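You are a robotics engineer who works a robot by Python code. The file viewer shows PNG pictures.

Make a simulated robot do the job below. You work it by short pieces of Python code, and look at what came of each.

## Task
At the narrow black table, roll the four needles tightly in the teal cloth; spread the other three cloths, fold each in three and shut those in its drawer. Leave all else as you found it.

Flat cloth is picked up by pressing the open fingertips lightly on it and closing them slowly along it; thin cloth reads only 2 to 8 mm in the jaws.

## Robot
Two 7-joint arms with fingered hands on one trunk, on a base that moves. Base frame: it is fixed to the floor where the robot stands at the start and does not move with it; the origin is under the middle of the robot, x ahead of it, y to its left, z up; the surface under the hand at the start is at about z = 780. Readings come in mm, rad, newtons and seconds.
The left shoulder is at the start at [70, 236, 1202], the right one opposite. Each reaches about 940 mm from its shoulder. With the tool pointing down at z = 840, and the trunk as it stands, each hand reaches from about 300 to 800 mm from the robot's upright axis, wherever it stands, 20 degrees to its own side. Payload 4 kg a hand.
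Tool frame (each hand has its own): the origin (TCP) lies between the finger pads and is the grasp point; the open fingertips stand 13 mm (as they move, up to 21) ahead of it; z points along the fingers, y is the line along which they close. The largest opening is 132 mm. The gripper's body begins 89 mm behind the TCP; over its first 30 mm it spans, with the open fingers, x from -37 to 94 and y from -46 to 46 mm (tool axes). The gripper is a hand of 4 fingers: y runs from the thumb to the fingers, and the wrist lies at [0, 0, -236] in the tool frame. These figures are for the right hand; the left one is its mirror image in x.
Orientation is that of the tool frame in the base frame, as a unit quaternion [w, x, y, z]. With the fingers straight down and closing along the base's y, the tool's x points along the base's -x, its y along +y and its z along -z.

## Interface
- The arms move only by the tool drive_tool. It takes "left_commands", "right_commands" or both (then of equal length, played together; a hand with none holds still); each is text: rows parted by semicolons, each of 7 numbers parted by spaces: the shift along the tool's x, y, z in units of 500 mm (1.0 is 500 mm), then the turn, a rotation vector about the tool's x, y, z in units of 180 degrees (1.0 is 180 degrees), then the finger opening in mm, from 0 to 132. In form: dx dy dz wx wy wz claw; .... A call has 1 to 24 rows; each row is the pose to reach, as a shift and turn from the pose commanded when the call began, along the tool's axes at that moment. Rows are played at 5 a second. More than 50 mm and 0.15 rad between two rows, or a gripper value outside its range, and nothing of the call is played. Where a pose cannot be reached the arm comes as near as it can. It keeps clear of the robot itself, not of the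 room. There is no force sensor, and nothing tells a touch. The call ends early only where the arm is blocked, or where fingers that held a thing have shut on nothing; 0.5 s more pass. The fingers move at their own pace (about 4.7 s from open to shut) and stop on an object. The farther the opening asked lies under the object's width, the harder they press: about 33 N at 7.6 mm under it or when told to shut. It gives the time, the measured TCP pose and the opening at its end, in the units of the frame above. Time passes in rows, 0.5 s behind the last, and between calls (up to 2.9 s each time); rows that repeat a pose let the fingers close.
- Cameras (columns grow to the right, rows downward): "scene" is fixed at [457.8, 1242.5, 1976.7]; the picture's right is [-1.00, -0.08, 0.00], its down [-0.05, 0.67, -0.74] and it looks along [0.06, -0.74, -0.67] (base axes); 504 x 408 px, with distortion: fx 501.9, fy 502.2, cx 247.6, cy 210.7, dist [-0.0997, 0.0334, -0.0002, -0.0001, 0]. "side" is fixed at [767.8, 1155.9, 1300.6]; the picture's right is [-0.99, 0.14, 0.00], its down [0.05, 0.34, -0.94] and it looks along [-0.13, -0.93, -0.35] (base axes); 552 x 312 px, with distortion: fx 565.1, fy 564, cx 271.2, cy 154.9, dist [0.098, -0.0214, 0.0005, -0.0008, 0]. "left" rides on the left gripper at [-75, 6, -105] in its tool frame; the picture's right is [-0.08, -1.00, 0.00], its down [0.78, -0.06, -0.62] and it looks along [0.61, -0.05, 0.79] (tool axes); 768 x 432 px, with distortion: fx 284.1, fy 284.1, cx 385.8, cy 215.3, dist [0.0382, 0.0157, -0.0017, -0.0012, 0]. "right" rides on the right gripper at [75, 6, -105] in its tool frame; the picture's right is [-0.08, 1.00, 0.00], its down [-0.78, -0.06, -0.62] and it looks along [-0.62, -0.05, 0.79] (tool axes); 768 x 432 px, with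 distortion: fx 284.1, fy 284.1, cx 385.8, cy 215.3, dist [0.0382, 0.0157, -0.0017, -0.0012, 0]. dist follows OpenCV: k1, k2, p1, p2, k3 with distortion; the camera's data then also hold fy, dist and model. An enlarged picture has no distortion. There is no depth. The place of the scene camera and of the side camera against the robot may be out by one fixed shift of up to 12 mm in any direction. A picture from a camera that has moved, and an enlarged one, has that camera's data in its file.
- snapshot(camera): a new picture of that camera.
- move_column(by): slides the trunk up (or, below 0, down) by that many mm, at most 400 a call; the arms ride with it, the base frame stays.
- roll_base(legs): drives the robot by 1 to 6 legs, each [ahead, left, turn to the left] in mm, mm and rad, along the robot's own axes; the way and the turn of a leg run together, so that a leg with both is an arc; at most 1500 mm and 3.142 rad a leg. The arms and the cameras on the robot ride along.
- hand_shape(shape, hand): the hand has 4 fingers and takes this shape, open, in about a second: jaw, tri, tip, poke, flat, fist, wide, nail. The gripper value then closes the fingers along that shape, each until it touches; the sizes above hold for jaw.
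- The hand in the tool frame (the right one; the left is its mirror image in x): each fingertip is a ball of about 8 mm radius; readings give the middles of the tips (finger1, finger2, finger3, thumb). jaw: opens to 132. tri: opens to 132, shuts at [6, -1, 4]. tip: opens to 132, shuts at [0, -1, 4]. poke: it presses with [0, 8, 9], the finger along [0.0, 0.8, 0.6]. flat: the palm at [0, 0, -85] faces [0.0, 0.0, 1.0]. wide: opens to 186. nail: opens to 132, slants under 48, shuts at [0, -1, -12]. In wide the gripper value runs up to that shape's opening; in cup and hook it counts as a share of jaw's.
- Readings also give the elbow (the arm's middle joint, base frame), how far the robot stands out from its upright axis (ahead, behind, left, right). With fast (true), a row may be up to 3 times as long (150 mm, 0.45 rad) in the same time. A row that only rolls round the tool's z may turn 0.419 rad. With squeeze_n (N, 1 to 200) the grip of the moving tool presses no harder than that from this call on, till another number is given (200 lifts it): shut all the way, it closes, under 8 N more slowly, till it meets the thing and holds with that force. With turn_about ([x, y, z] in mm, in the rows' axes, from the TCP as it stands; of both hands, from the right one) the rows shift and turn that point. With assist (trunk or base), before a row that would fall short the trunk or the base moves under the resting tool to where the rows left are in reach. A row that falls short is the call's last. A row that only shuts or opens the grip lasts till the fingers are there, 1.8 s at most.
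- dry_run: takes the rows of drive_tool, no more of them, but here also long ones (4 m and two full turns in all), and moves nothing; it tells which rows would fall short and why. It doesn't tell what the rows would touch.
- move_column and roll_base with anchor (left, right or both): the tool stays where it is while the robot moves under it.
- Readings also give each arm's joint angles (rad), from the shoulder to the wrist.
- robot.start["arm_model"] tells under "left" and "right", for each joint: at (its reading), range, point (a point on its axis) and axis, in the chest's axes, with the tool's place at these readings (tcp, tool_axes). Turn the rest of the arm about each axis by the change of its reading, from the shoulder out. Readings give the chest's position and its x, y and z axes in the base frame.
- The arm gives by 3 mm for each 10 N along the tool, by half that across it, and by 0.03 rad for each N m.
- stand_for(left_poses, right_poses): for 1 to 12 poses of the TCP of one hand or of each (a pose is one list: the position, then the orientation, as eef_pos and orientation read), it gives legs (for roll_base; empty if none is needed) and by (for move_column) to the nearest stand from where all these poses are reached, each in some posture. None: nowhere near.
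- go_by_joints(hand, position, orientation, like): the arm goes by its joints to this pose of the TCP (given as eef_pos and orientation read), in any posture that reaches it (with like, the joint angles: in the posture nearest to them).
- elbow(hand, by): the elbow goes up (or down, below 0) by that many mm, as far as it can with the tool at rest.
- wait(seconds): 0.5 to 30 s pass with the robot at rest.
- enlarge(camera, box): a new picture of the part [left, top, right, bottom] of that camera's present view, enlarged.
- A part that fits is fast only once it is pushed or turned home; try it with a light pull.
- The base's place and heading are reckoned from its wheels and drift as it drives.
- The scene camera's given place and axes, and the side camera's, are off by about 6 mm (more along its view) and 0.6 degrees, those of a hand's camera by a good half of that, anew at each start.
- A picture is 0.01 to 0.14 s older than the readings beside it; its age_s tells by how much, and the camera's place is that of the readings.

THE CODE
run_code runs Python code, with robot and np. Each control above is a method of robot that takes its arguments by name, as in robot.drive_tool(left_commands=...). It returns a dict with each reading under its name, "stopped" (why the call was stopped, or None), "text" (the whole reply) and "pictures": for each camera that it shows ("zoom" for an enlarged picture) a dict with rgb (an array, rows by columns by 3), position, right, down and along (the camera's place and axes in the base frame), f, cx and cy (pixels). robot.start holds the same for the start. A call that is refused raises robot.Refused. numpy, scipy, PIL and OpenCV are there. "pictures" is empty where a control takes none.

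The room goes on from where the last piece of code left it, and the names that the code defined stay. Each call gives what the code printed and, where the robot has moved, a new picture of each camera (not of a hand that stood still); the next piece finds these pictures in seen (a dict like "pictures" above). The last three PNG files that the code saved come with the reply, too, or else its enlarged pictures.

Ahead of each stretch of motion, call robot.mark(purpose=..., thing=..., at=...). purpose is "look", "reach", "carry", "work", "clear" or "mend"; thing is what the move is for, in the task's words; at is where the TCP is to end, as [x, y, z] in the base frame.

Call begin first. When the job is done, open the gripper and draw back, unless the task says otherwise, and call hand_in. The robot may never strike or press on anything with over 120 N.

Request:
begin()

```text
The code runs in /workdir/runs/start0.
time_s: 0.0
left_eef_pos: [556.8, 19.0, 1043.7]
left_orientation: [-0.005, -0.002, 1.0, 0.001]
left_opening: 131.8
left_shape: jaw
left_fingertips: [[-22.7, 73.4, 5.1], [-0.3, 73.9, 4.6], [22.8, 73.7, 4.6], [-0.2, -75.9, 3.8]]
left_joint angles: [2.168, 0.11, -2.007, 1.433, -1.304, 0.642, -1.862]
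left_elbow: [365.9, 245.0, 1387.0]
right_eef_pos: [503.4, -441.2, 1047.9]
right_orientation: [-0.004, -0.002, 1.0, -0.003]
right_opening: 132.0
right_shape: jaw
right_fingertips: [[23.7, 73.9, 5.0], [-0.3, 74.3, 4.8], [-22.8, 74.1, 5.3], [0.0, -75.2, 4.4]]
right_joint angles: [-0.454, 2.381, 0.309, 1.723, -1.159, 0.651, 0.604]
right_elbow: [210.0, -468.2, 1421.1]
trunk travel left (down, up): [-681.0, 259.0]
robot x, y, heading: [-1.3, 2.2, 0.001]
stands out: [660.0, 290.0, 320.0, 550.0]
chest position: [4.1, -1.9, 1201.5]
chest axes: [[1.0, 0.0, -0.0036], [0.0, 1.0, 0.0015], [0.0036, -0.0015, 1.0]]
at 0 s; pictures: scene, right, left, side
```

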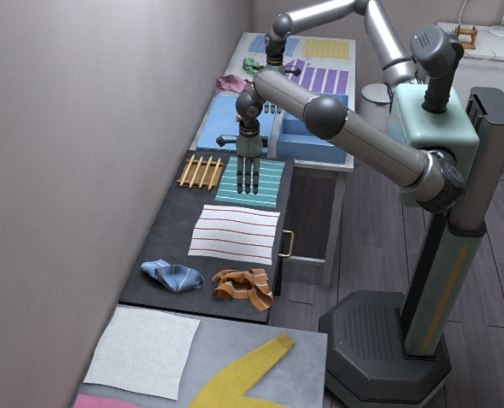

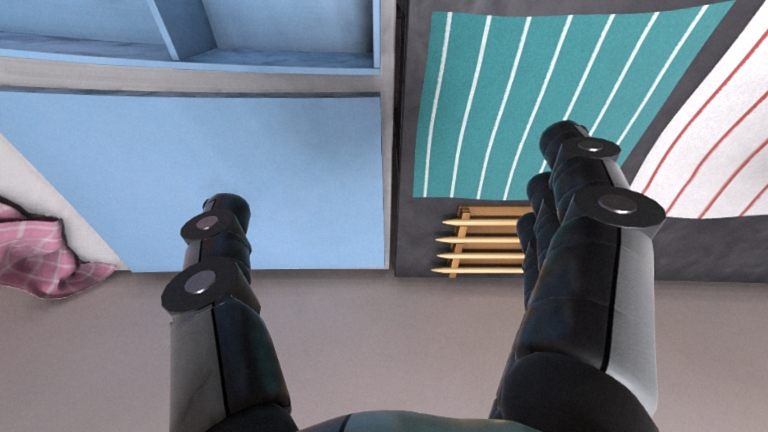

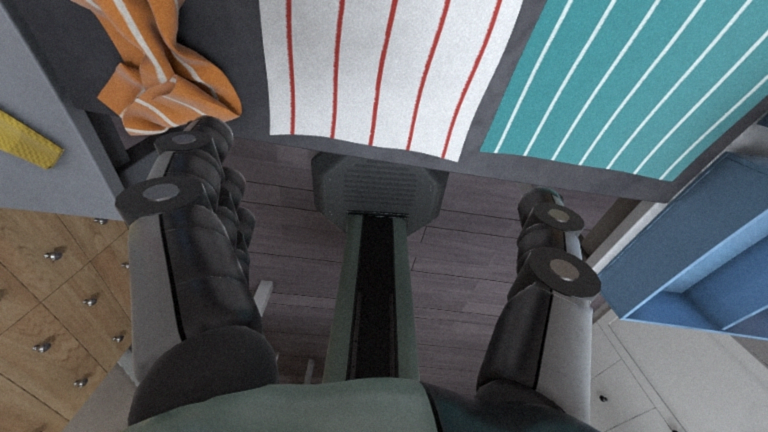

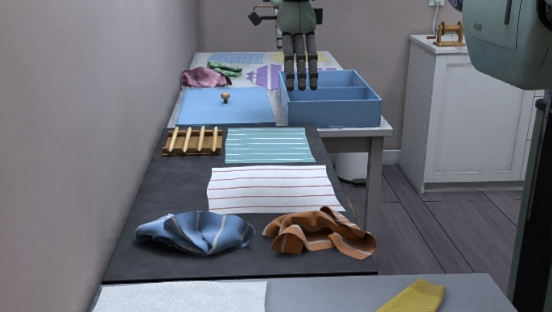

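```python
import numpy as np, cv2
from PIL import Image
print(robot.start.keys())
for k,v in robot.start['pictures'].items():
    print(k,{a:(b if a!='rgb' else b.shape) for a,b in v.items()})
print(robot.start['arm_model'])
z=robot.enlarge(camera='scene',box=[110,130,320,330])
print({a:(b if a!='rgb' else b.shape) for a,b in z['pictures']['zoom'].items()})
z2=robot.enlarge(camera='side',box=[90,110,400,290])
```

```text
dict_keys(['stopped', 'text', 'time_s', 'left_eef_pos', 'left_orientation', 'left_opening', 'left_shape', 'left_fingertips', 'left_joint angles', 'left_elbow', 'right_eef_pos', 'right_orientation', 'right_opening', 'right_shape', 'right_fingertips', 'right_joint angles', 'right_elbow', 'trunk travel left (down, up)', 'robot x, y, heading', 'stands out', 'chest position', 'chest axes', 'pictures', 'arm_model'])
scene {'position': array([ 457.8, 1242.5, 1976.7]), 'right': array([-0.9967, -0.081 ,  0.    ]), 'down': array([-0.0541,  0.6658, -0.7441]), 'along': array([ 0.0603, -0.7417, -0.668 ]), 'f': 501.9, 'cx': 247.6, 'cy': 210.7, 'fy': 502.2, 'dist': array([-0.0997,  0.0334, -0.0002, -0.0001,  0.    ]), 'model': 'radial', 'age_s': 0.122, 'rgb': (408, 504, 3)}
right {'position': array([ 431.2, -433.2, 1152. ]), 'right': array([ 0.0753,  0.9971, -0.0067]), 'down': array([ 0.789 , -0.0554,  0.6119]), 'along': array([ 0.6097, -0.0513, -0.791 ]), 'f': 284.1, 'cx': 385.8, 'cy': 215.3, 'fy': 284.1, 'dist': array([ 0.0382,  0.0157, -0.0017, -0.0012,  0.    ]), 'model': 'radial', 'age_s': 0.098, 'rgb': (432, 768, 3)}
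left {'position': array([ 632.3,   26.1, 1148.1]), 'right': array([ 0.0791, -0.9969, -0.0015]), 'down': array([-0.779 , -0.0628,  0.6239]), 'along': array([-0.622 , -0.0482, -0.7815]), 'f': 284.1, 'cx': 385.8, 'cy': 215.3, 'fy': 284.1, 'dist': array([ 0.0382,  0.0157, -0.0017, -0.0012,  0.    ]), 'model': 'radial', 'age_s': 0.116, 'rgb': (432, 768, 3)}
side {'position': array([ 767.8, 1155.9, 1300.6]), 'right': array([-0.9899,  0.1419,  0.    ]), 'down': array([ 0.0494,  0.3444, -0.9375]), 'along': array([-0.1331, -0.928 , -0.3479]), 'f': 565.1, 'cx': 271.2, 'cy': 154.9, 'fy': 564.0, 'dist': array([ 0.098 , -0.0214,  0.0005, -0.0008,  0.    ]), 'model': 'radial', 'age_s': 0.114, 'rgb': (312, 552, 3)}
{'left': {'at': [2.1677, 0.11013, -2.00695, 1.43257, -1.30428, 0.64246, -1.86314], 'range': [[-1.15192, 2.96706], [-0.40143, 2.56563], [-2.56563, 2.56563], [0.03491, 2.51327], [-1.46608, 1.46608], [-2.00713, 2.00713], [-3.00197, 3.00197]], 'point': [[65.7, 164.0, 0.3], [65.7, 237.3, 0.2], [151.1, 248.8, 58.7], [360.6, 247.4, 186.1], [505.4, 8.9, 145.7], [550.2, 22.5, 82.7], [550.0, 22.4, 27.7]], 'axis': [[0.0, -1.0, 0.0015], [-0.565, 0.0012, 0.8251], [-0.8201, -0.1107, -0.5614], [0.4738, 0.4187, -0.7747], [-0.7681, -0.2338, -0.5962], [-0.2908, 0.9568, -0.0007], [0.0035, 0.0018, 1.0]], 'slides': [False, False, False, False, False, False, False], 'tcp': [549.4, 22.1, -153.6], 'tool_axes': [[-1.0, -0.0027, 0.0035], [-0.0027, 1.0, -0.0018], [-0.0035, -0.0018, -1.0]]}, 'right': {'at': [-0.45379, 2.38115, 0.30962, 1.72177, -1.15942, 0.65188, 0.60458], 'range': [[-1.15192, 2.96706], [-0.40143, 2.56563], [-2.56563, 2.56563], [0.03491, 2.51327], [-1.46608, 1.46608], [-2.00713, 2.00713], [-3.00197, 3.00197]], 'point': [[65.7, -160.5, 0.8], [65.7, -233.8, 0.9], [98.5, -305.5, 68.9], [205.0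, -465.9, 220.7], [468.8, -396.2, 149.8], [495.9, -435.8, 87.8], [495.9, -436.3, 32.8]], 'axis': [[0.0, -1.0, 0.0015], [-0.9003, 0.0006, 0.4352], [0.3153, -0.6883, 0.6533], [0.0114, 0.6911, 0.7227], [0.4545, -0.6473, 0.6119], [0.8209, 0.571, -0.0056], [-0.0008, -0.0087, -1.0]], 'slides': [False, False, False, False, False, False, False], 'tcp': [495.7, -437.9, -148.6], 'tool_axes': [[-1.0, -0.0032, 0.0008], [-0.0032, 1.0, -0.0087], [-0.0008, -0.0087, -1.0]]}}
{'position': array([ 457.8, 1242.5, 1976.7]), 'right': array([-0.9967, -0.081 ,  0.    ]), 'down': array([-0.0541,  0.6658, -0.7441]), 'along': array([ 0.0603, -0.7417, -0.668 ]), 'f': 1013.2, 'cx': 319.0, 'cy': 164.3, 'age_s': 0.122, 'rgb': (408, 504, 3)}
at 0 s; pictures: 002_zoom.png, 003_zoom.png
```

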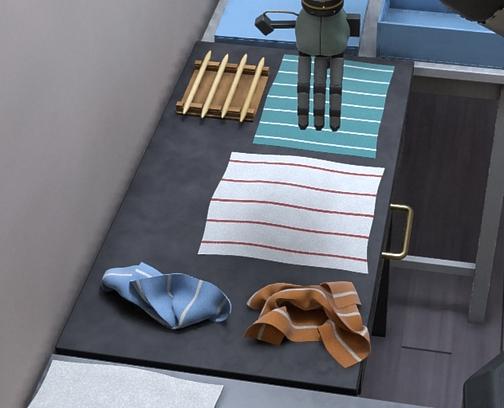

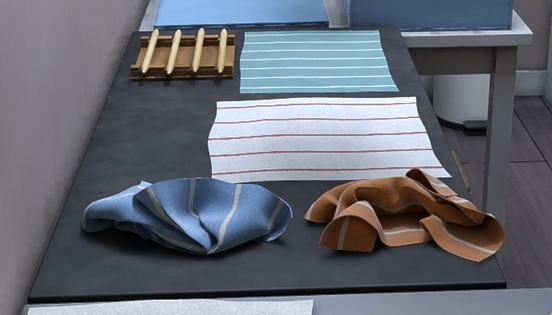

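```python
from scipy.spatial.transform import Rotation as Rot, Slerp
def camK(c):
    K=np.array([[c['f'],0,c['cx']],[0,c.get('fy',c['f']),c['cy']],[0,0,1.]])
    d=np.array(c.get('dist',np.zeros(5)),float)
    R=np.array([c['right'],c['down'],c['along']],float)
    return K,d,R,np.array(c['position'],float)
def proj(c,P):
    K,d,R,p=camK(c)
    P=np.atleast_2d(np.array(P,float))
    X=(P-p)@R.T
    x=X[:,0]/X[:,2]; y=X[:,1]/X[:,2]
    r2=x*x+y*y
    k=1+d[0]*r2+d[1]*r2**2+d[4]*r2**3
    xd=x*k+2*d[2]*x*y+d[3]*(r2+2*x*x); yd=y*k+d[2]*(r2+2*y*y)+2*d[3]*x*y
    uv=np.stack([K[0,0]*xd+K[0,2],K[1,1]*yd+K[1,2]],1)
    uv[(X[:,2]<=1)|(r2>3.2)]=-1e4
    return uv
def ray(c,uv):
    K,d,R,p=camK(c)
    uv=np.atleast_2d(np.array(uv,float))
    n=cv2.undistortPointsIter(uv.reshape(-1,1,2),K,d,None,None,(cv2.TERM_CRITERIA_COUNT|cv2.TERM_CRITERIA_EPS,50,1e-9)).reshape(-1,2)
    v=np.c_[n,np.ones(len(n))]@R
    return p,v/np.linalg.norm(v,axis=1,keepdims=True)
def onz(c,uv,z=780):
    p,v=ray(c,uv)
    t=(z-p[2])/v[:,2]
    return p+v*t[:,None]
def tri(obs):
    A=np.zeros((3,3));b=np.zeros(3);L=[]
    for c,uv in obs:
        p,v=ray(c,uv);v=v[0]
        M=np.eye(3)-np.outer(v,v);A+=M;b+=M@p;L.append((p,M))
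    X=np.linalg.solve(A,b)
    return X,[round(float(np.linalg.norm(M@(X-p))),1) for p,M in L]
def top(c,xr=(300,950),yr=(-500,500),z=780,s=1.2,grid=50):
    # picture: up = +x , left = +y
    W=int((yr[1]-yr[0])*s);H=int((xr[1]-xr[0])*s)
    yy=yr[1]-(np.arange(W)+.5)/s; xx=xr[1]-(np.arange(H)+.5)/s
    Y,X=np.meshgrid(yy,xx)
    uv=proj(c,np.stack([X.ravel(),Y.ravel(),np.full(X.size,z)],1)).astype(np.float32)
    im=cv2.remap(np.ascontiguousarray(c['rgb']),uv[:,0].reshape(H,W),uv[:,1].reshape(H,W),cv2.INTER_CUBIC)
    if grid:
        ov=im.copy()
        for x in range(int(np.ceil(xr[0]/grid))*grid,int(xr[1]),grid):
            r=int((xr[1]-x)*s);cv2.line(ov,(0,r),(W,r),(255,255,0),1)
        for y in range(int(np.ceil(yr[0]/grid))*grid,int(yr[1]),grid):
            q=int((yr[1]-y)*s);cv2.line(ov,(q,0),(q,H),(255,255,0),1)
        im=cv2.addWeighted(ov,.25,im,.75,0)
        for x in range(int(np.ceil(xr[0]/grid))*grid,int(xr[1]),grid):
            r=int((xr[1]-x)*s);cv2.putText(im,str(x),(2,r-2),0,.4,(255,255,0),1)
        for y in range(int(np.ceil(yr[0]/grid))*grid,int(yr[1]),grid):
            q=int((yr[1]-y)*s);cv2.putText(im,str(y),(q+2,12),0,.4,(255,255,0),1)
    return im
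def save(im,n): Image.fromarray(im).save(n)
S0=robot.start['pictures']
zs=z['pictures']['zoom']; zd=z2['pictures']['zoom']
save(top(zs),'t_scene.png'); save(top(S0['right']),'t_right.png'); save(top(S0['left']),'t_left.png')
```

```text
at 0 s; pictures: t_scene.png, t_right.png, t_left.png
```

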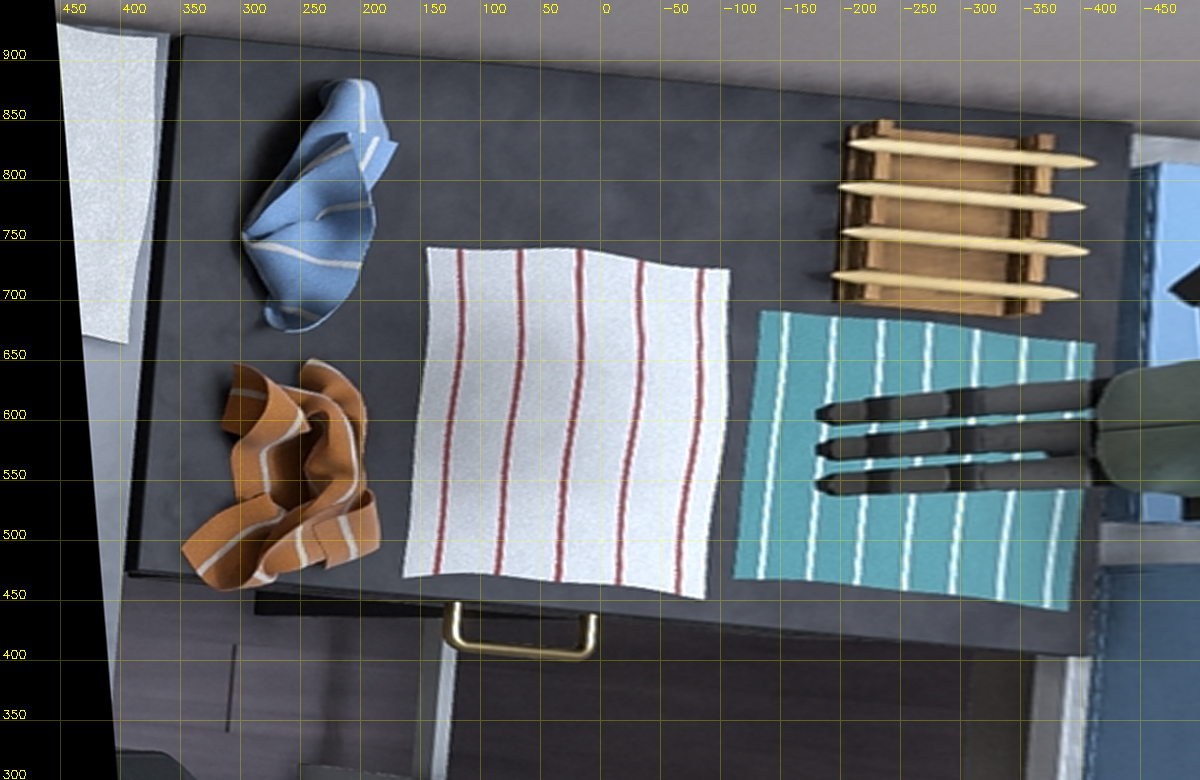

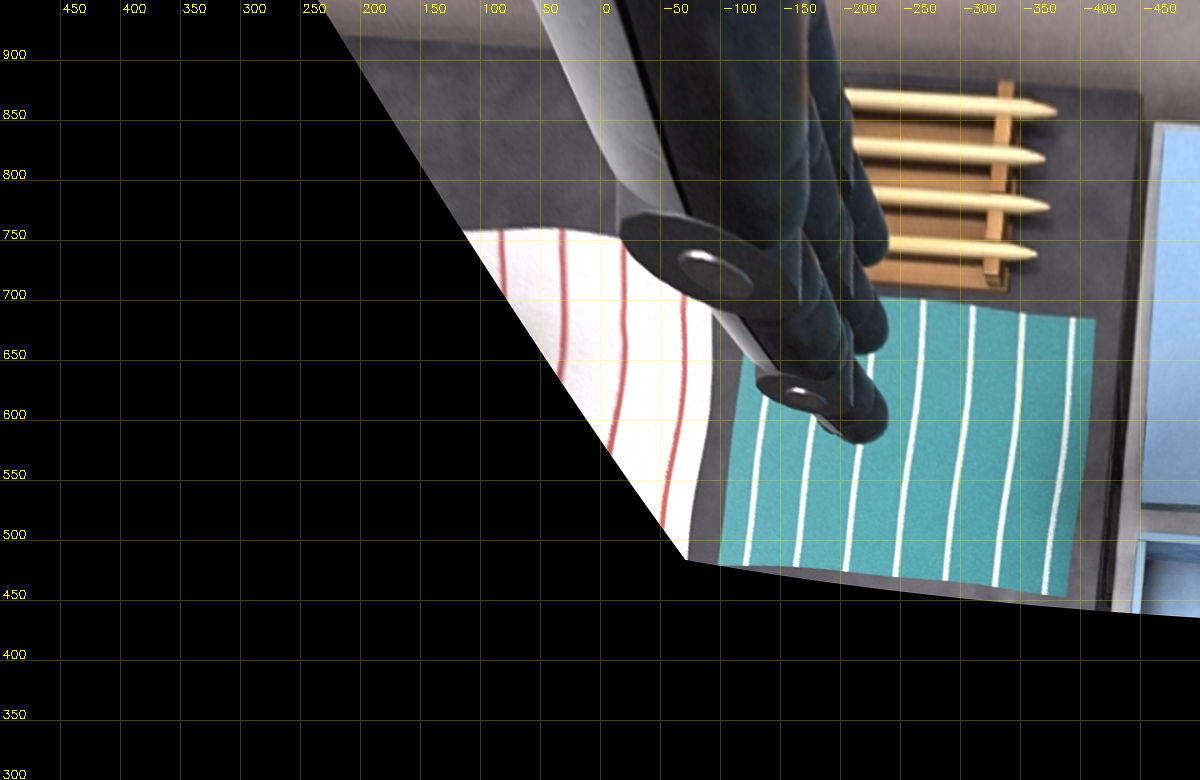

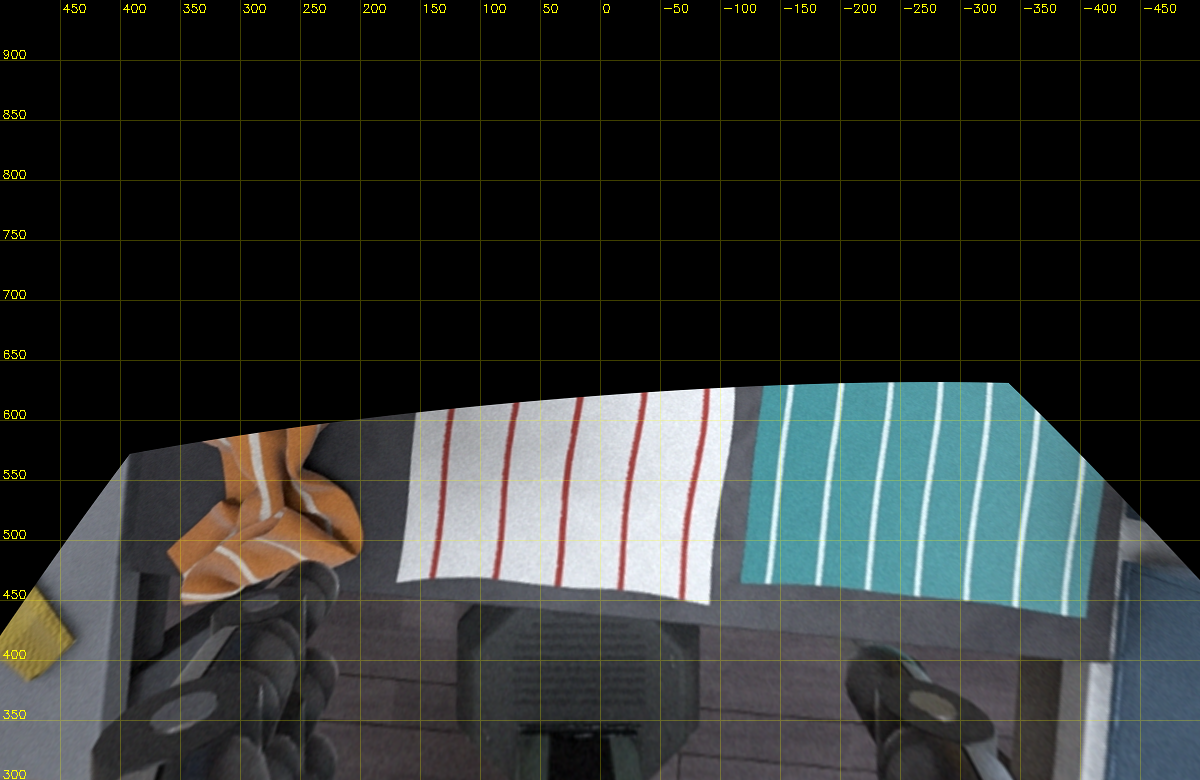

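```python
def zoom(cam,box):
    return robot.enlarge(camera=cam,box=[int(b) for b in box])['pictures']['zoom']
Z={}
Z['sc_need']=zoom('scene',[165,140,249,208])
Z['sd_need']=zoom('side',[150,115,242,167])
Z['r_need']=zoom('right',[400,180,560,290])
for k in ['sc_need','sd_need','r_need']:
    im=Z[k]['rgb']; save(cv2.resize(im,None,fx=2 if k!='r_need' else 1.5,fy=2 if k!='r_need' else 1.5,interpolation=cv2.INTER_CUBIC),k+'.png'); print(k,im.shape,Z[k]['f'])
```

```text
sc_need (408, 504, 3) 2999.0
sd_need (315, 552, 3) 3411.6
r_need (435, 768, 3) 1125.1
at 0 s; pictures: sc_need.png, sd_need.png, r_need.png
```

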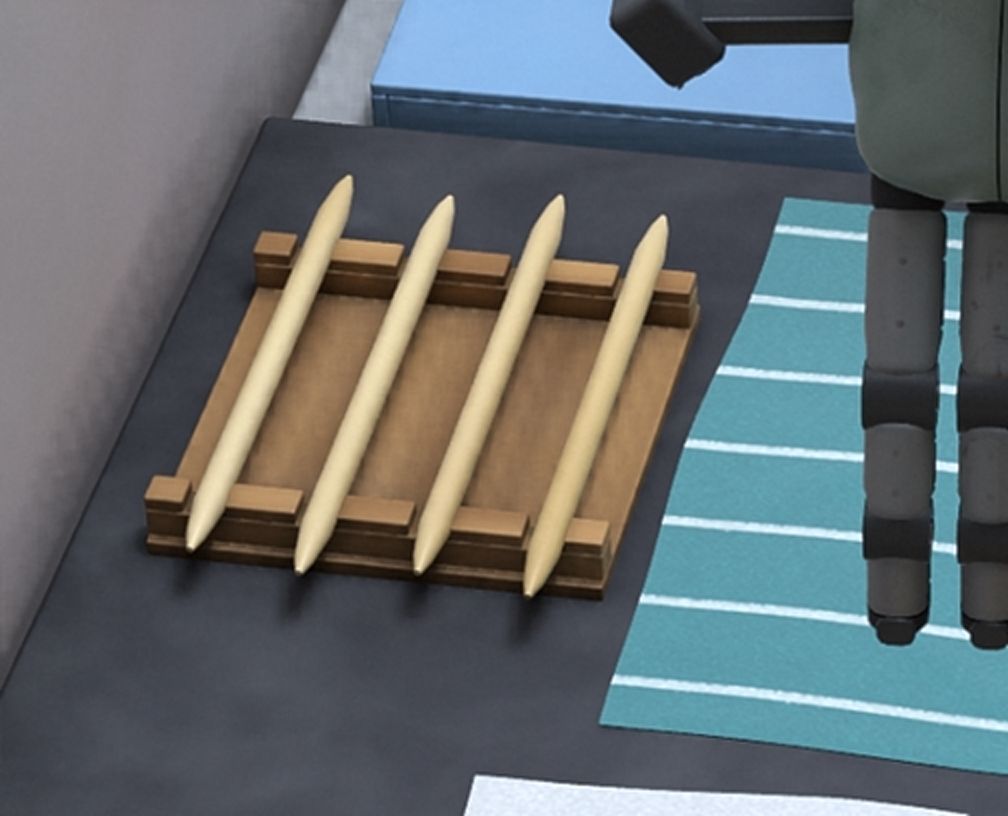

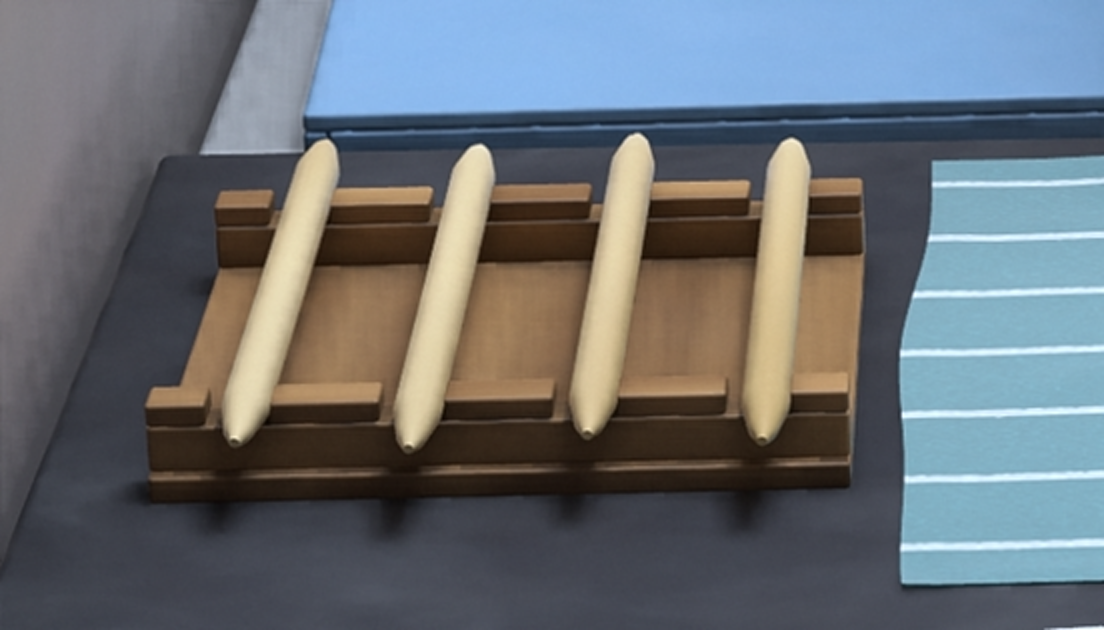

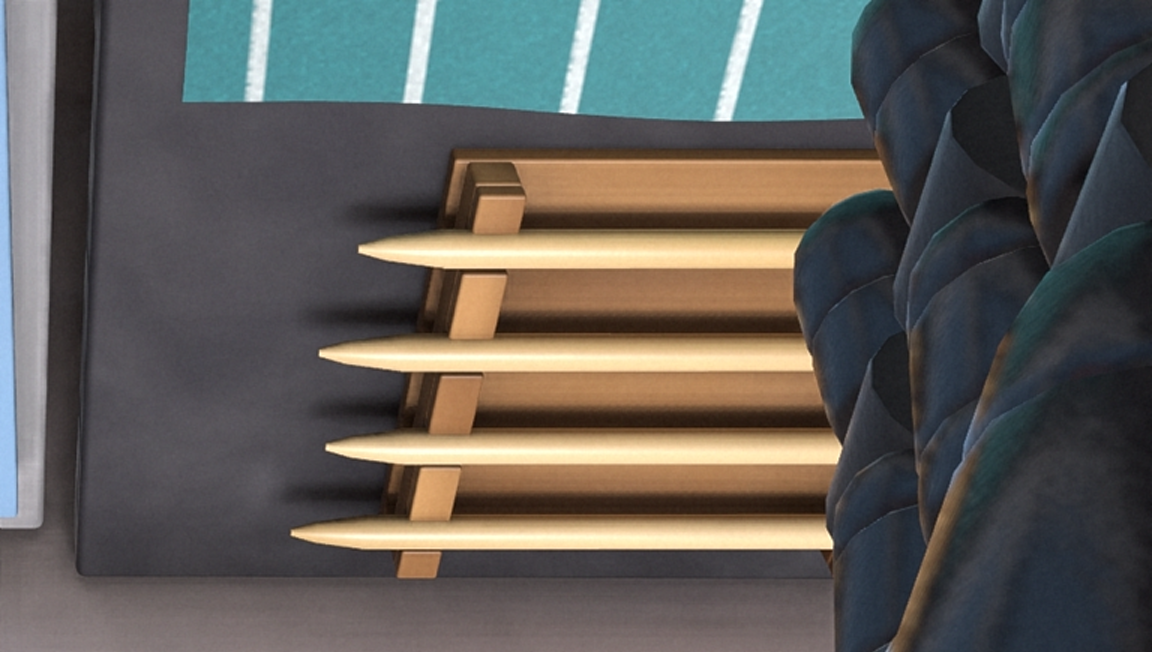

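```python
Z['sc_cr']=zoom('scene',[130,225,290,335])
Z['sd_bl']=zoom('side',[125,190,265,270])
Z['sd_or']=zoom('side',[250,190,390,270])
for k in ['sc_cr','sd_bl','sd_or']:
    im=Z[k]['rgb']; save(cv2.resize(im,None,fx=2,fy=2,interpolation=cv2.INTER_CUBIC),k+'.png'); print(k,im.shape,Z[k]['f'])
```

```text
sc_cr (408, 504, 3) 1564.6
sd_bl (315, 552, 3) 2223.2
sd_or (315, 552, 3) 2227.7
at 0 s; pictures: sc_cr.png, sd_bl.png, sd_or.png
```

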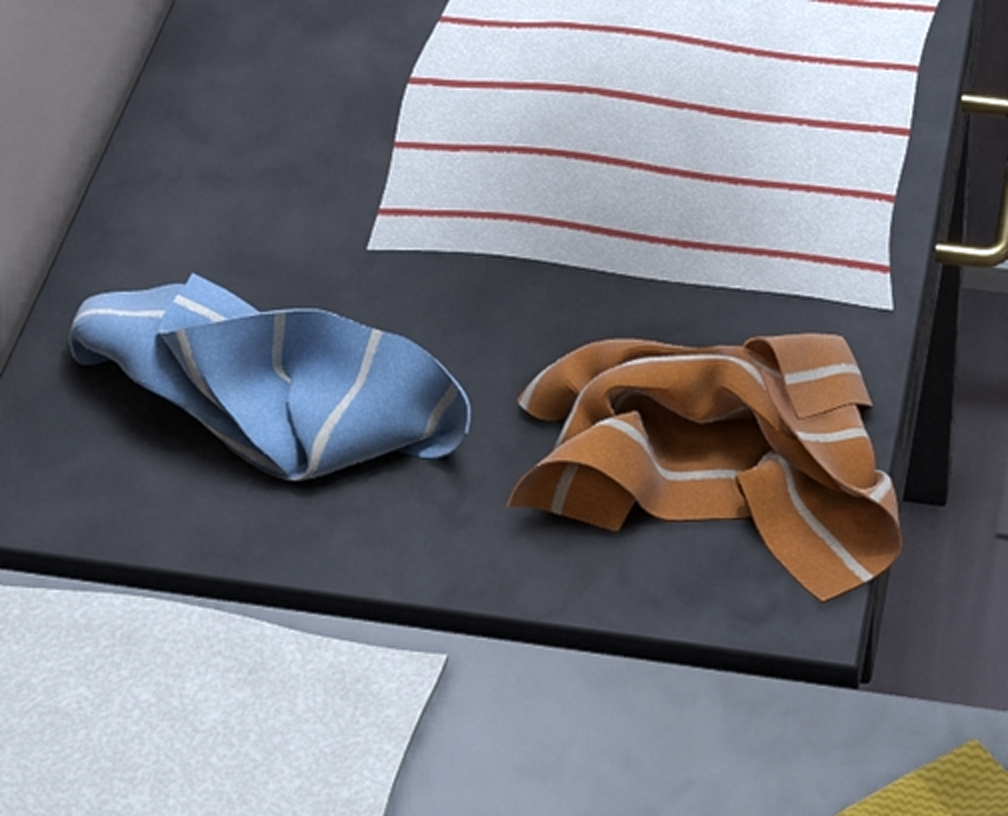

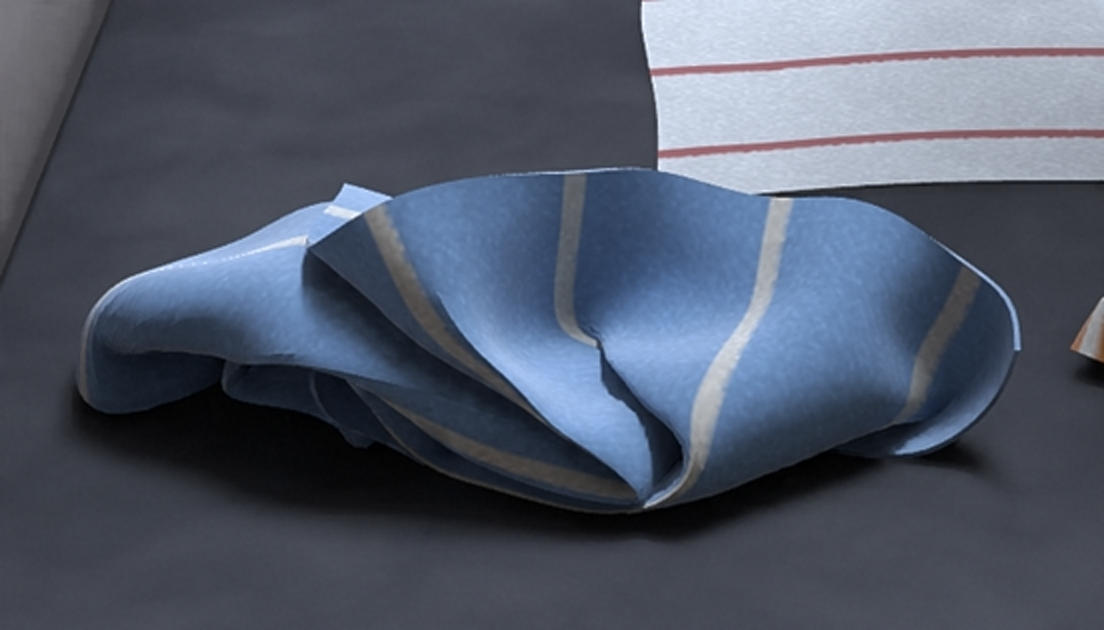

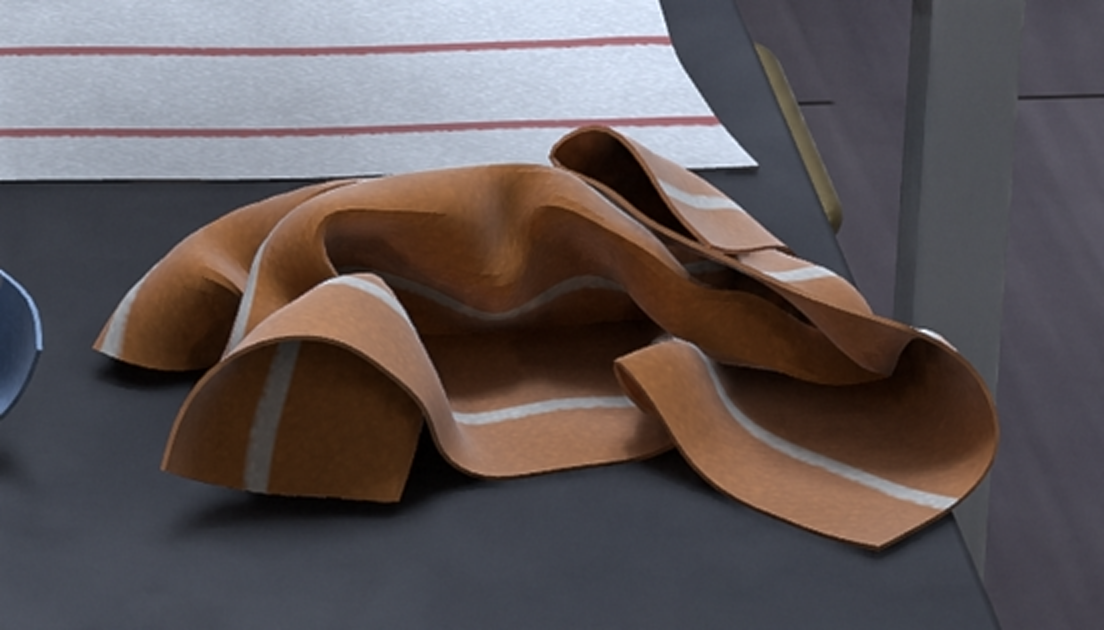

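```python
Z['sc_mid']=zoom('scene',[175,150,320,270])
Z['sd_mid']=zoom('side',[195,115,365,220])
Z['l_mid']=zoom('left',[250,20,720,220])
for k in ['sc_mid','sd_mid','l_mid']:
    im=Z[k]['rgb']; save(cv2.resize(im,None,fx=2,fy=2,interpolation=cv2.INTER_CUBIC),k+'.png'); print(k,im.shape,Z[k]['f'])
```

```text
sc_mid (408, 504, 3) 1702.1
sd_mid (315, 552, 3) 1691.2
l_mid (435, 768, 3) 487.1
at 0 s; pictures: sc_mid.png, sd_mid.png, l_mid.png
```

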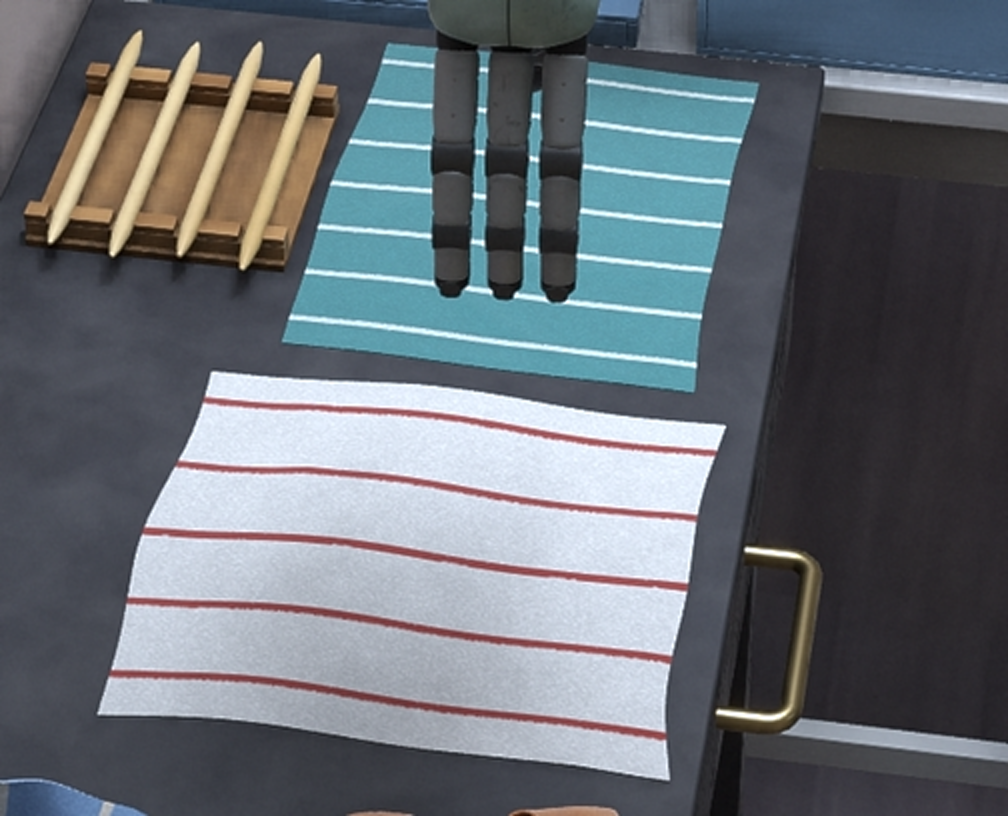

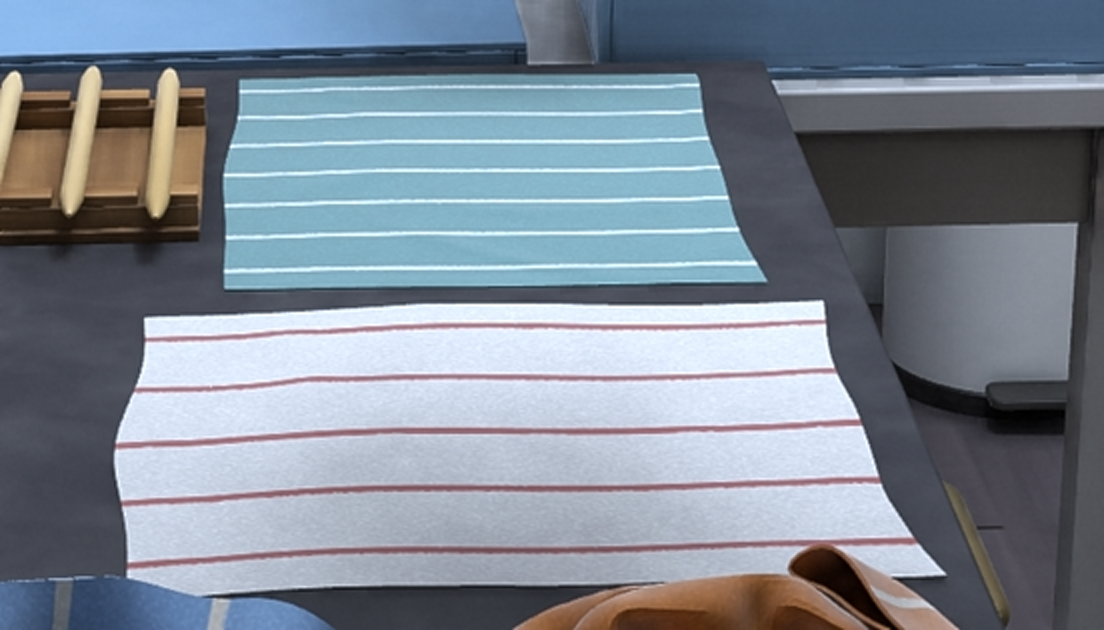

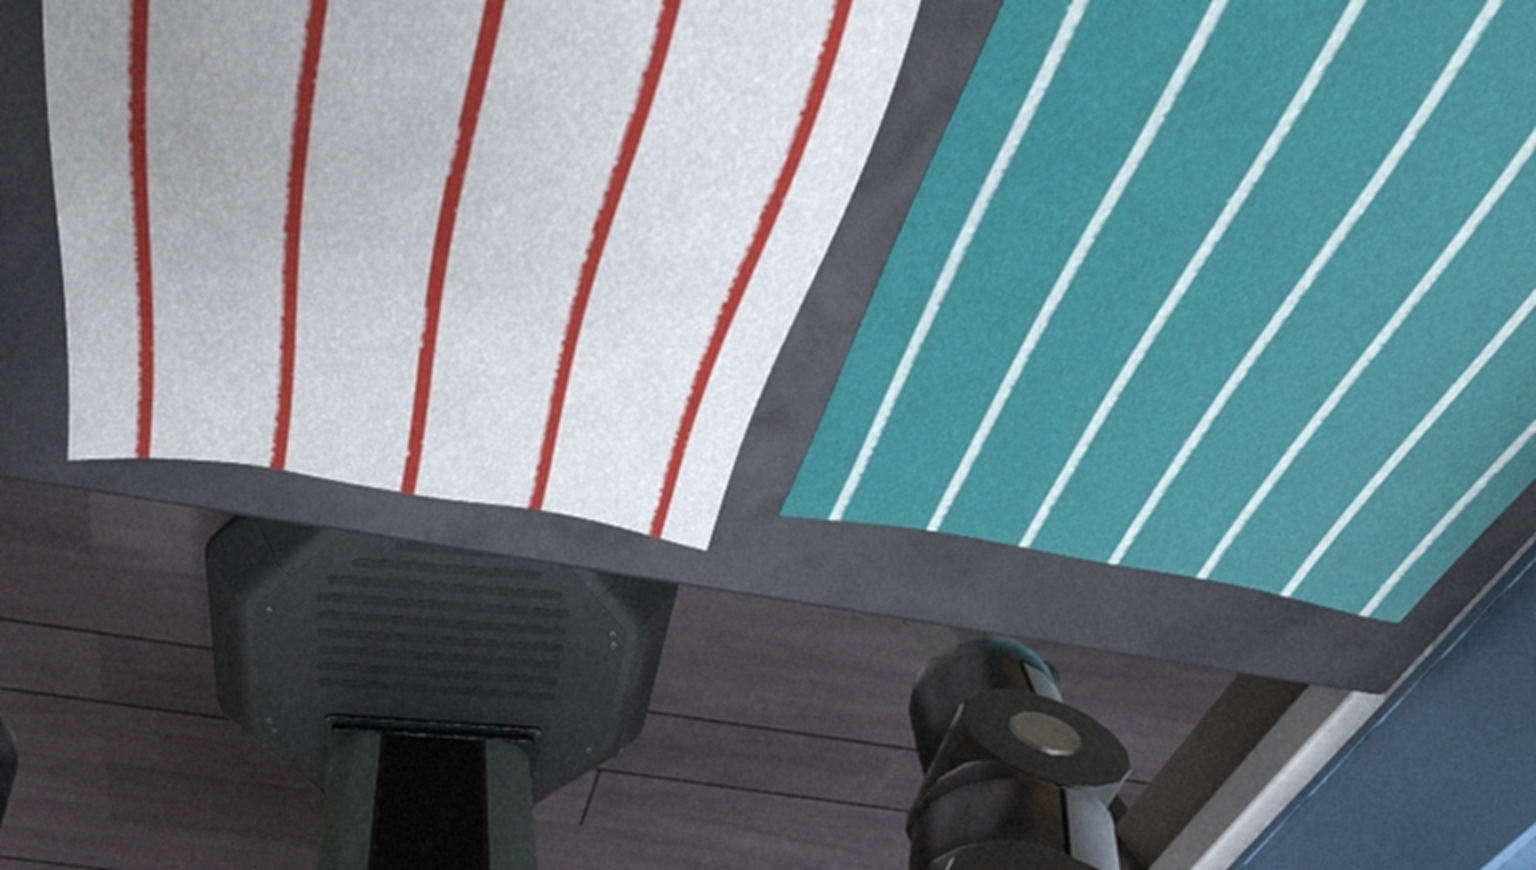

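```python
Z['r_mid']=zoom('right',[390,0,768,230])
Z['sd_hand']=zoom('side',[250,20,350,100])
Z['sc_dr']=zoom('scene',[230,170,360,330])
for k in ['r_mid','sd_hand','sc_dr']:
    im=Z[k]['rgb']; save(cv2.resize(im,None,fx=2,fy=2,interpolation=cv2.INTER_CUBIC),k+'.png'); print(k,im.shape,Z[k]['f'])
```

```text
r_mid (435, 768, 3) 552.1
sd_hand (315, 552, 3) 2234.5
sc_dr (408, 504, 3) 1269.6
at 0 s; pictures: r_mid.png, sd_hand.png, sc_dr.png
```

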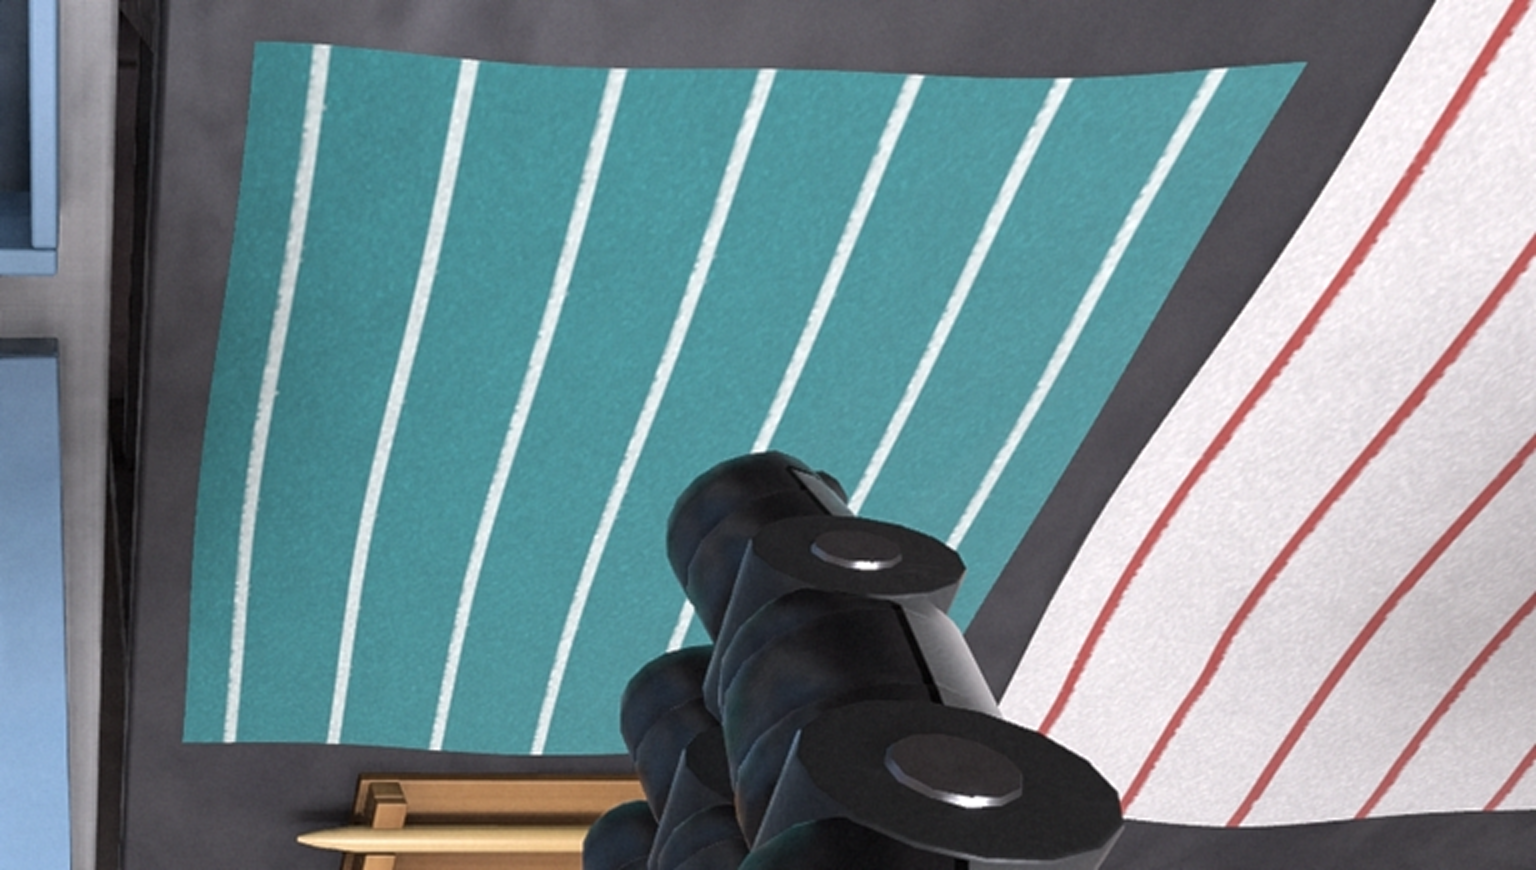

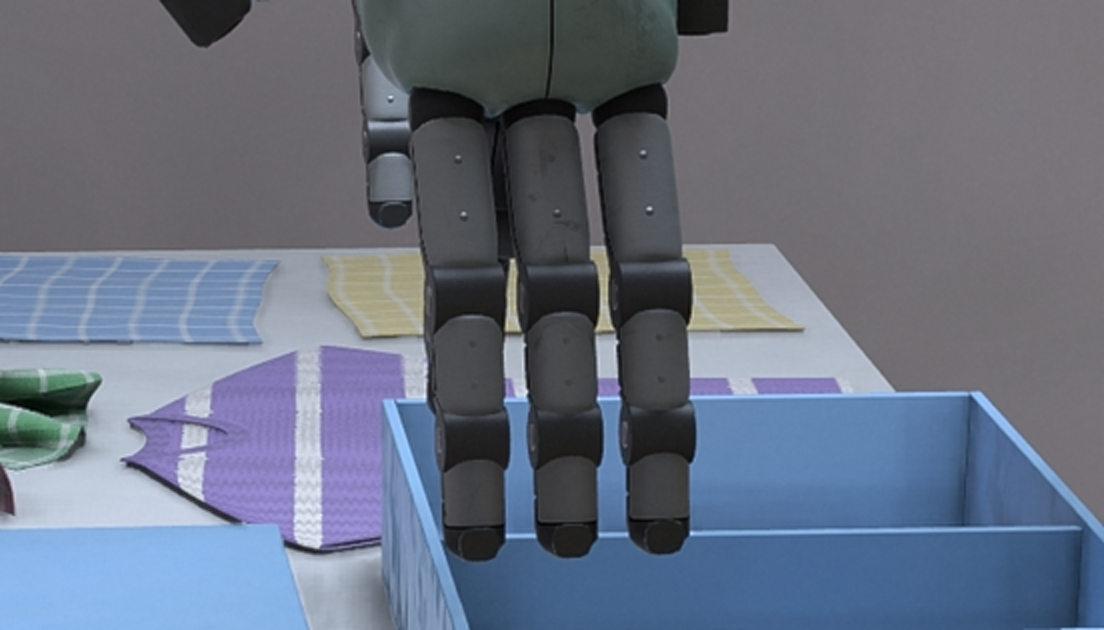

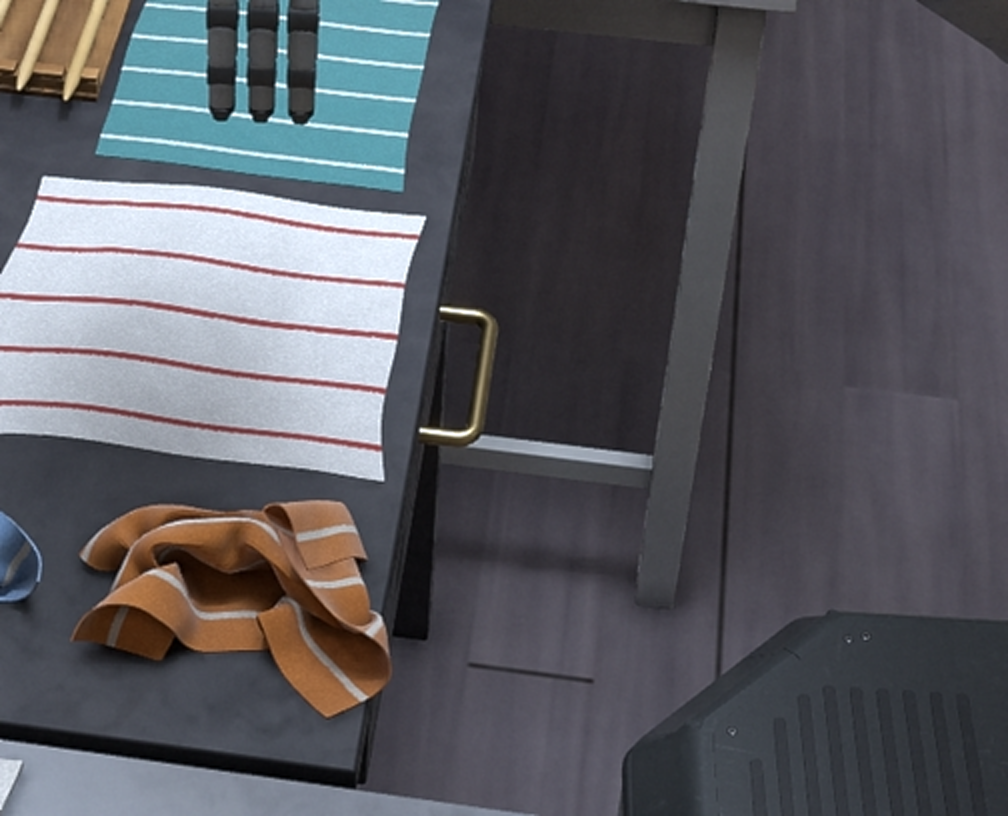

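```python
from scipy.optimize import least_squares
OBS=[] # (camname, cam dict, landmark, uv)
def ob(cn,c,sc,d):
    for k,uv in d.items(): OBS.append((cn,c,k,(np.array(uv,float)+.5)/sc-.5))
ob('scene',Z['sc_need'],2,{'n4a':(349,177),'n3a':(449,197),'n2a':(559,196),'n1a':(664,216),'n4b':(190,548),'n3b':(300,571),'n2b':(419,572),'n1b':(529,594),'T_fr':(785,198),'T_fl':(599,724),'tab_fr':(266,119)})
ob('side',Z['sd_need'],2,{'n4b':(234,442),'n3b':(409,448),'n2b':(587,434),'n1b':(762,440),'T_fr':(932,161),'T_fl':(901,584),'tab_fr':(162,157)})
ob('right',Z['r_need'],1.5,{'n4a':(291,533),'n3a':(326,447),'n2a':(319,353),'n1a':(359,248),'T_fr':(183,101),'tab_fr':(80,574)})
ob('scene',Z['sc_mid'],2,{'T_nr':(758,83),'T_nl':(694,391),'W_fr':(211,372),'W_nr':(726,425),'W_nl':(669,779),'W_fl':(98,714),'tab_nr':(823,68),'W_f1':(205,400),'W_f2':(178,464),'W_f3':(144,531),'W_f4':(127,601),'W_n3':(688,587),'T_n4':(721,226),'lf1':(452,283),'lf2':(504,286),'lf3':(557,289)})
ob('side',Z['sd_mid'],2,{'T_nr':(697,74),'T_nl':(767,281),'W_fr':(145,317),'W_nr':(823,301),'W_nl':(946,576),'tab_nr':(765,63),'W_f1':(144,340),'W_f2':(136,390),'W_f3':(115,446),'W_f4':(123,503),'W_n3':(860,423),'T_n4':(720,168)})
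ob('left',Z['l_mid'],2,{'T_nr':(1400,623),'T_nl':(780,514),'W_nr':(707,550),'W_nl':(68,460),'tab_nr':(1384,692),'W_n3':(408,493),'T_n4':(1113,563)})
ob('right',Z['r_mid'],2,{'T_nr':(255,41),'T_nl':(1307,62),'T_fr':(183,741),'T_n4':(767,69),'W_f3':(1233,826),'W_f4':(1361,818)})
ob('side',Z['sd_hand'],2,{'lf1':(473,531),'lf2':(566,527),'lf3':(658,524)})
def q2R(q): return Rot.from_quat([q[1],q[2],q[3],q[0]]).as_matrix()
def R2q(R):
    q=Rot.from_matrix(R).as_quat(); return [float(q[3]),float(q[0]),float(q[1]),float(q[2])]
st=robot.start
Rl=q2R(st['left_orientation']); 
KNOWN={f'lf{i+1}':(np.array(st['left_eef_pos'])+Rl@np.array(st['left_fingertips'][i]),3.) for i in range(3)}
CN=['scene','side','left','right']
CORR={n:np.zeros(6) for n in CN}
def fix(c,cn,corr=None):
    k=CORR[cn] if corr is None else corr
    R=np.array([c['right'],c['down'],c['along']],float)
    d=dict(c); R2=Rot.from_rotvec(k[:3]).as_matrix()@R
    d['right'],d['down'],d['along']=R2; d['position']=np.array(c['position'])+R.T@k[3:]
    return d
def bundle(verbose=True):
    global LM,ZT
    names=sorted({o[2] for o in OBS})
    X0=[]
    for n in names:
        oo=[(o[1],o[3]) for o in OBS if o[2]==n]
        X0.append(KNOWN[n][0] if n in KNOWN else (tri(oo)[0] if len(oo)>2 else onz(*oo[0],785)[0]))
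    def res(p):
        cor={n:p[6*i:6*i+6]*np.array([.01]*3+[1]*3) for i,n in enumerate(CN)}
        zt=p[24];X=p[25:].reshape(-1,3);r=[]
        cache={}
        for cn,c,k,uv in OBS:
            if id(c) not in cache: cache[id(c)]=fix(c,cn,cor[cn])
            cc=cache[id(c)];P=X[names.index(k)]
            dist=np.linalg.norm(P-cc['position'])
            r+=list((proj(cc,P)[0]-uv)*dist/cc['f']/(0.8 if cn in('scene','side') else 1.0))
        for n in CN:
            h=n in('left','right')
            r+=list(cor[n][:3]/(.005 if h else .008))+list(cor[n][3:]/(3 if h else 8))
        for i,n in enumerate(names):
            if n[:2] in('T_','W_'): r.append((X[i,2]-zt-1.5)/1.0)
            if n[:4]=='tab_': r.append((X[i,2]-zt+1)/1.5)
            if n in KNOWN: r+=list((X[i]-KNOWN[n][0])/KNOWN[n][1])
        return np.array(r)
    s=least_squares(res,np.r_[np.zeros(24),782,np.array(X0).ravel()],loss='soft_l1',f_scale=2)
    for i,n in enumerate(CN): CORR[n]=s.x[6*i:6*i+6]*np.array([.01]*3+[1]*3)
    ZT=s.x[24];LM=dict(zip(names,s.x[25:].reshape(-1,3)))
    if verbose:
        print('zt',ZT,'rms',np.sqrt(np.mean(s.fun**2)),'max',np.abs(s.fun).max())
        for n in CN: print(n,np.round(CORR[n],4))
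        for n in names: print(n,np.round(LM[n],1))
np.set_printoptions(suppress=True,precision=3,linewidth=160)
bundle()
```

```text
zt 796.3143433376697 rms 0.37496777213527993 max 1.4172539814008964
scene [-0.004  0.005 -0.001  1.644 -9.943  5.66 ]
side [ 0.003  0.     0.    -0.728 -2.246  6.791]
left [-0.001 -0.007  0.002  1.661 -1.215 -2.718]
right [ 0.003 -0.002 -0.006 -2.866 -2.48  -1.566]
T_fl [ 696.4 -138.5  797.7]
T_fr [ 670.4 -415.3  797.8]
T_n4 [ 466.2 -256.2  798. ]
T_nl [ 475.7 -114.9  798.6]
T_nr [ 449.3 -391.9  798.3]
W_f1 [731.  -89.2 797.5]
W_f2 [736.7 -38.5 797.8]
W_f3 [746.1  12.  797.5]
W_f4 [745.8  61.6 797.4]
W_fl [747.7 138.5 797.8]
W_fr [ 730.3 -111.1  798.1]
W_n3 [472.2  30.2 797.6]
W_nl [474.9 158.6 797.7]
W_nr [457.7 -90.9 797.8]
lf1 [ 579.6   94.3 1038.3]
lf2 [ 556.7   95.1 1038.8]
lf3 [ 533.7   95.2 1038.7]
n1a [ 705.1 -372.8  818.6]
n1b [ 722.1 -176.3  816.2]
n2a [ 741.3 -381.9  818.1]
n2b [ 757.5 -184.   816.5]
n3a [ 777.8 -378.9  817.8]
n3b [ 794.  -181.8  816.2]
n4a [ 812.9 -387.9  817.7]
n4b [ 829.7 -189.9  816.5]
tab_fr [ 854.1 -451.8  795.2]
tab_nr [ 411.5 -413.9  795.2]
at 0 s; pictures: none, as the robot has not moved
```

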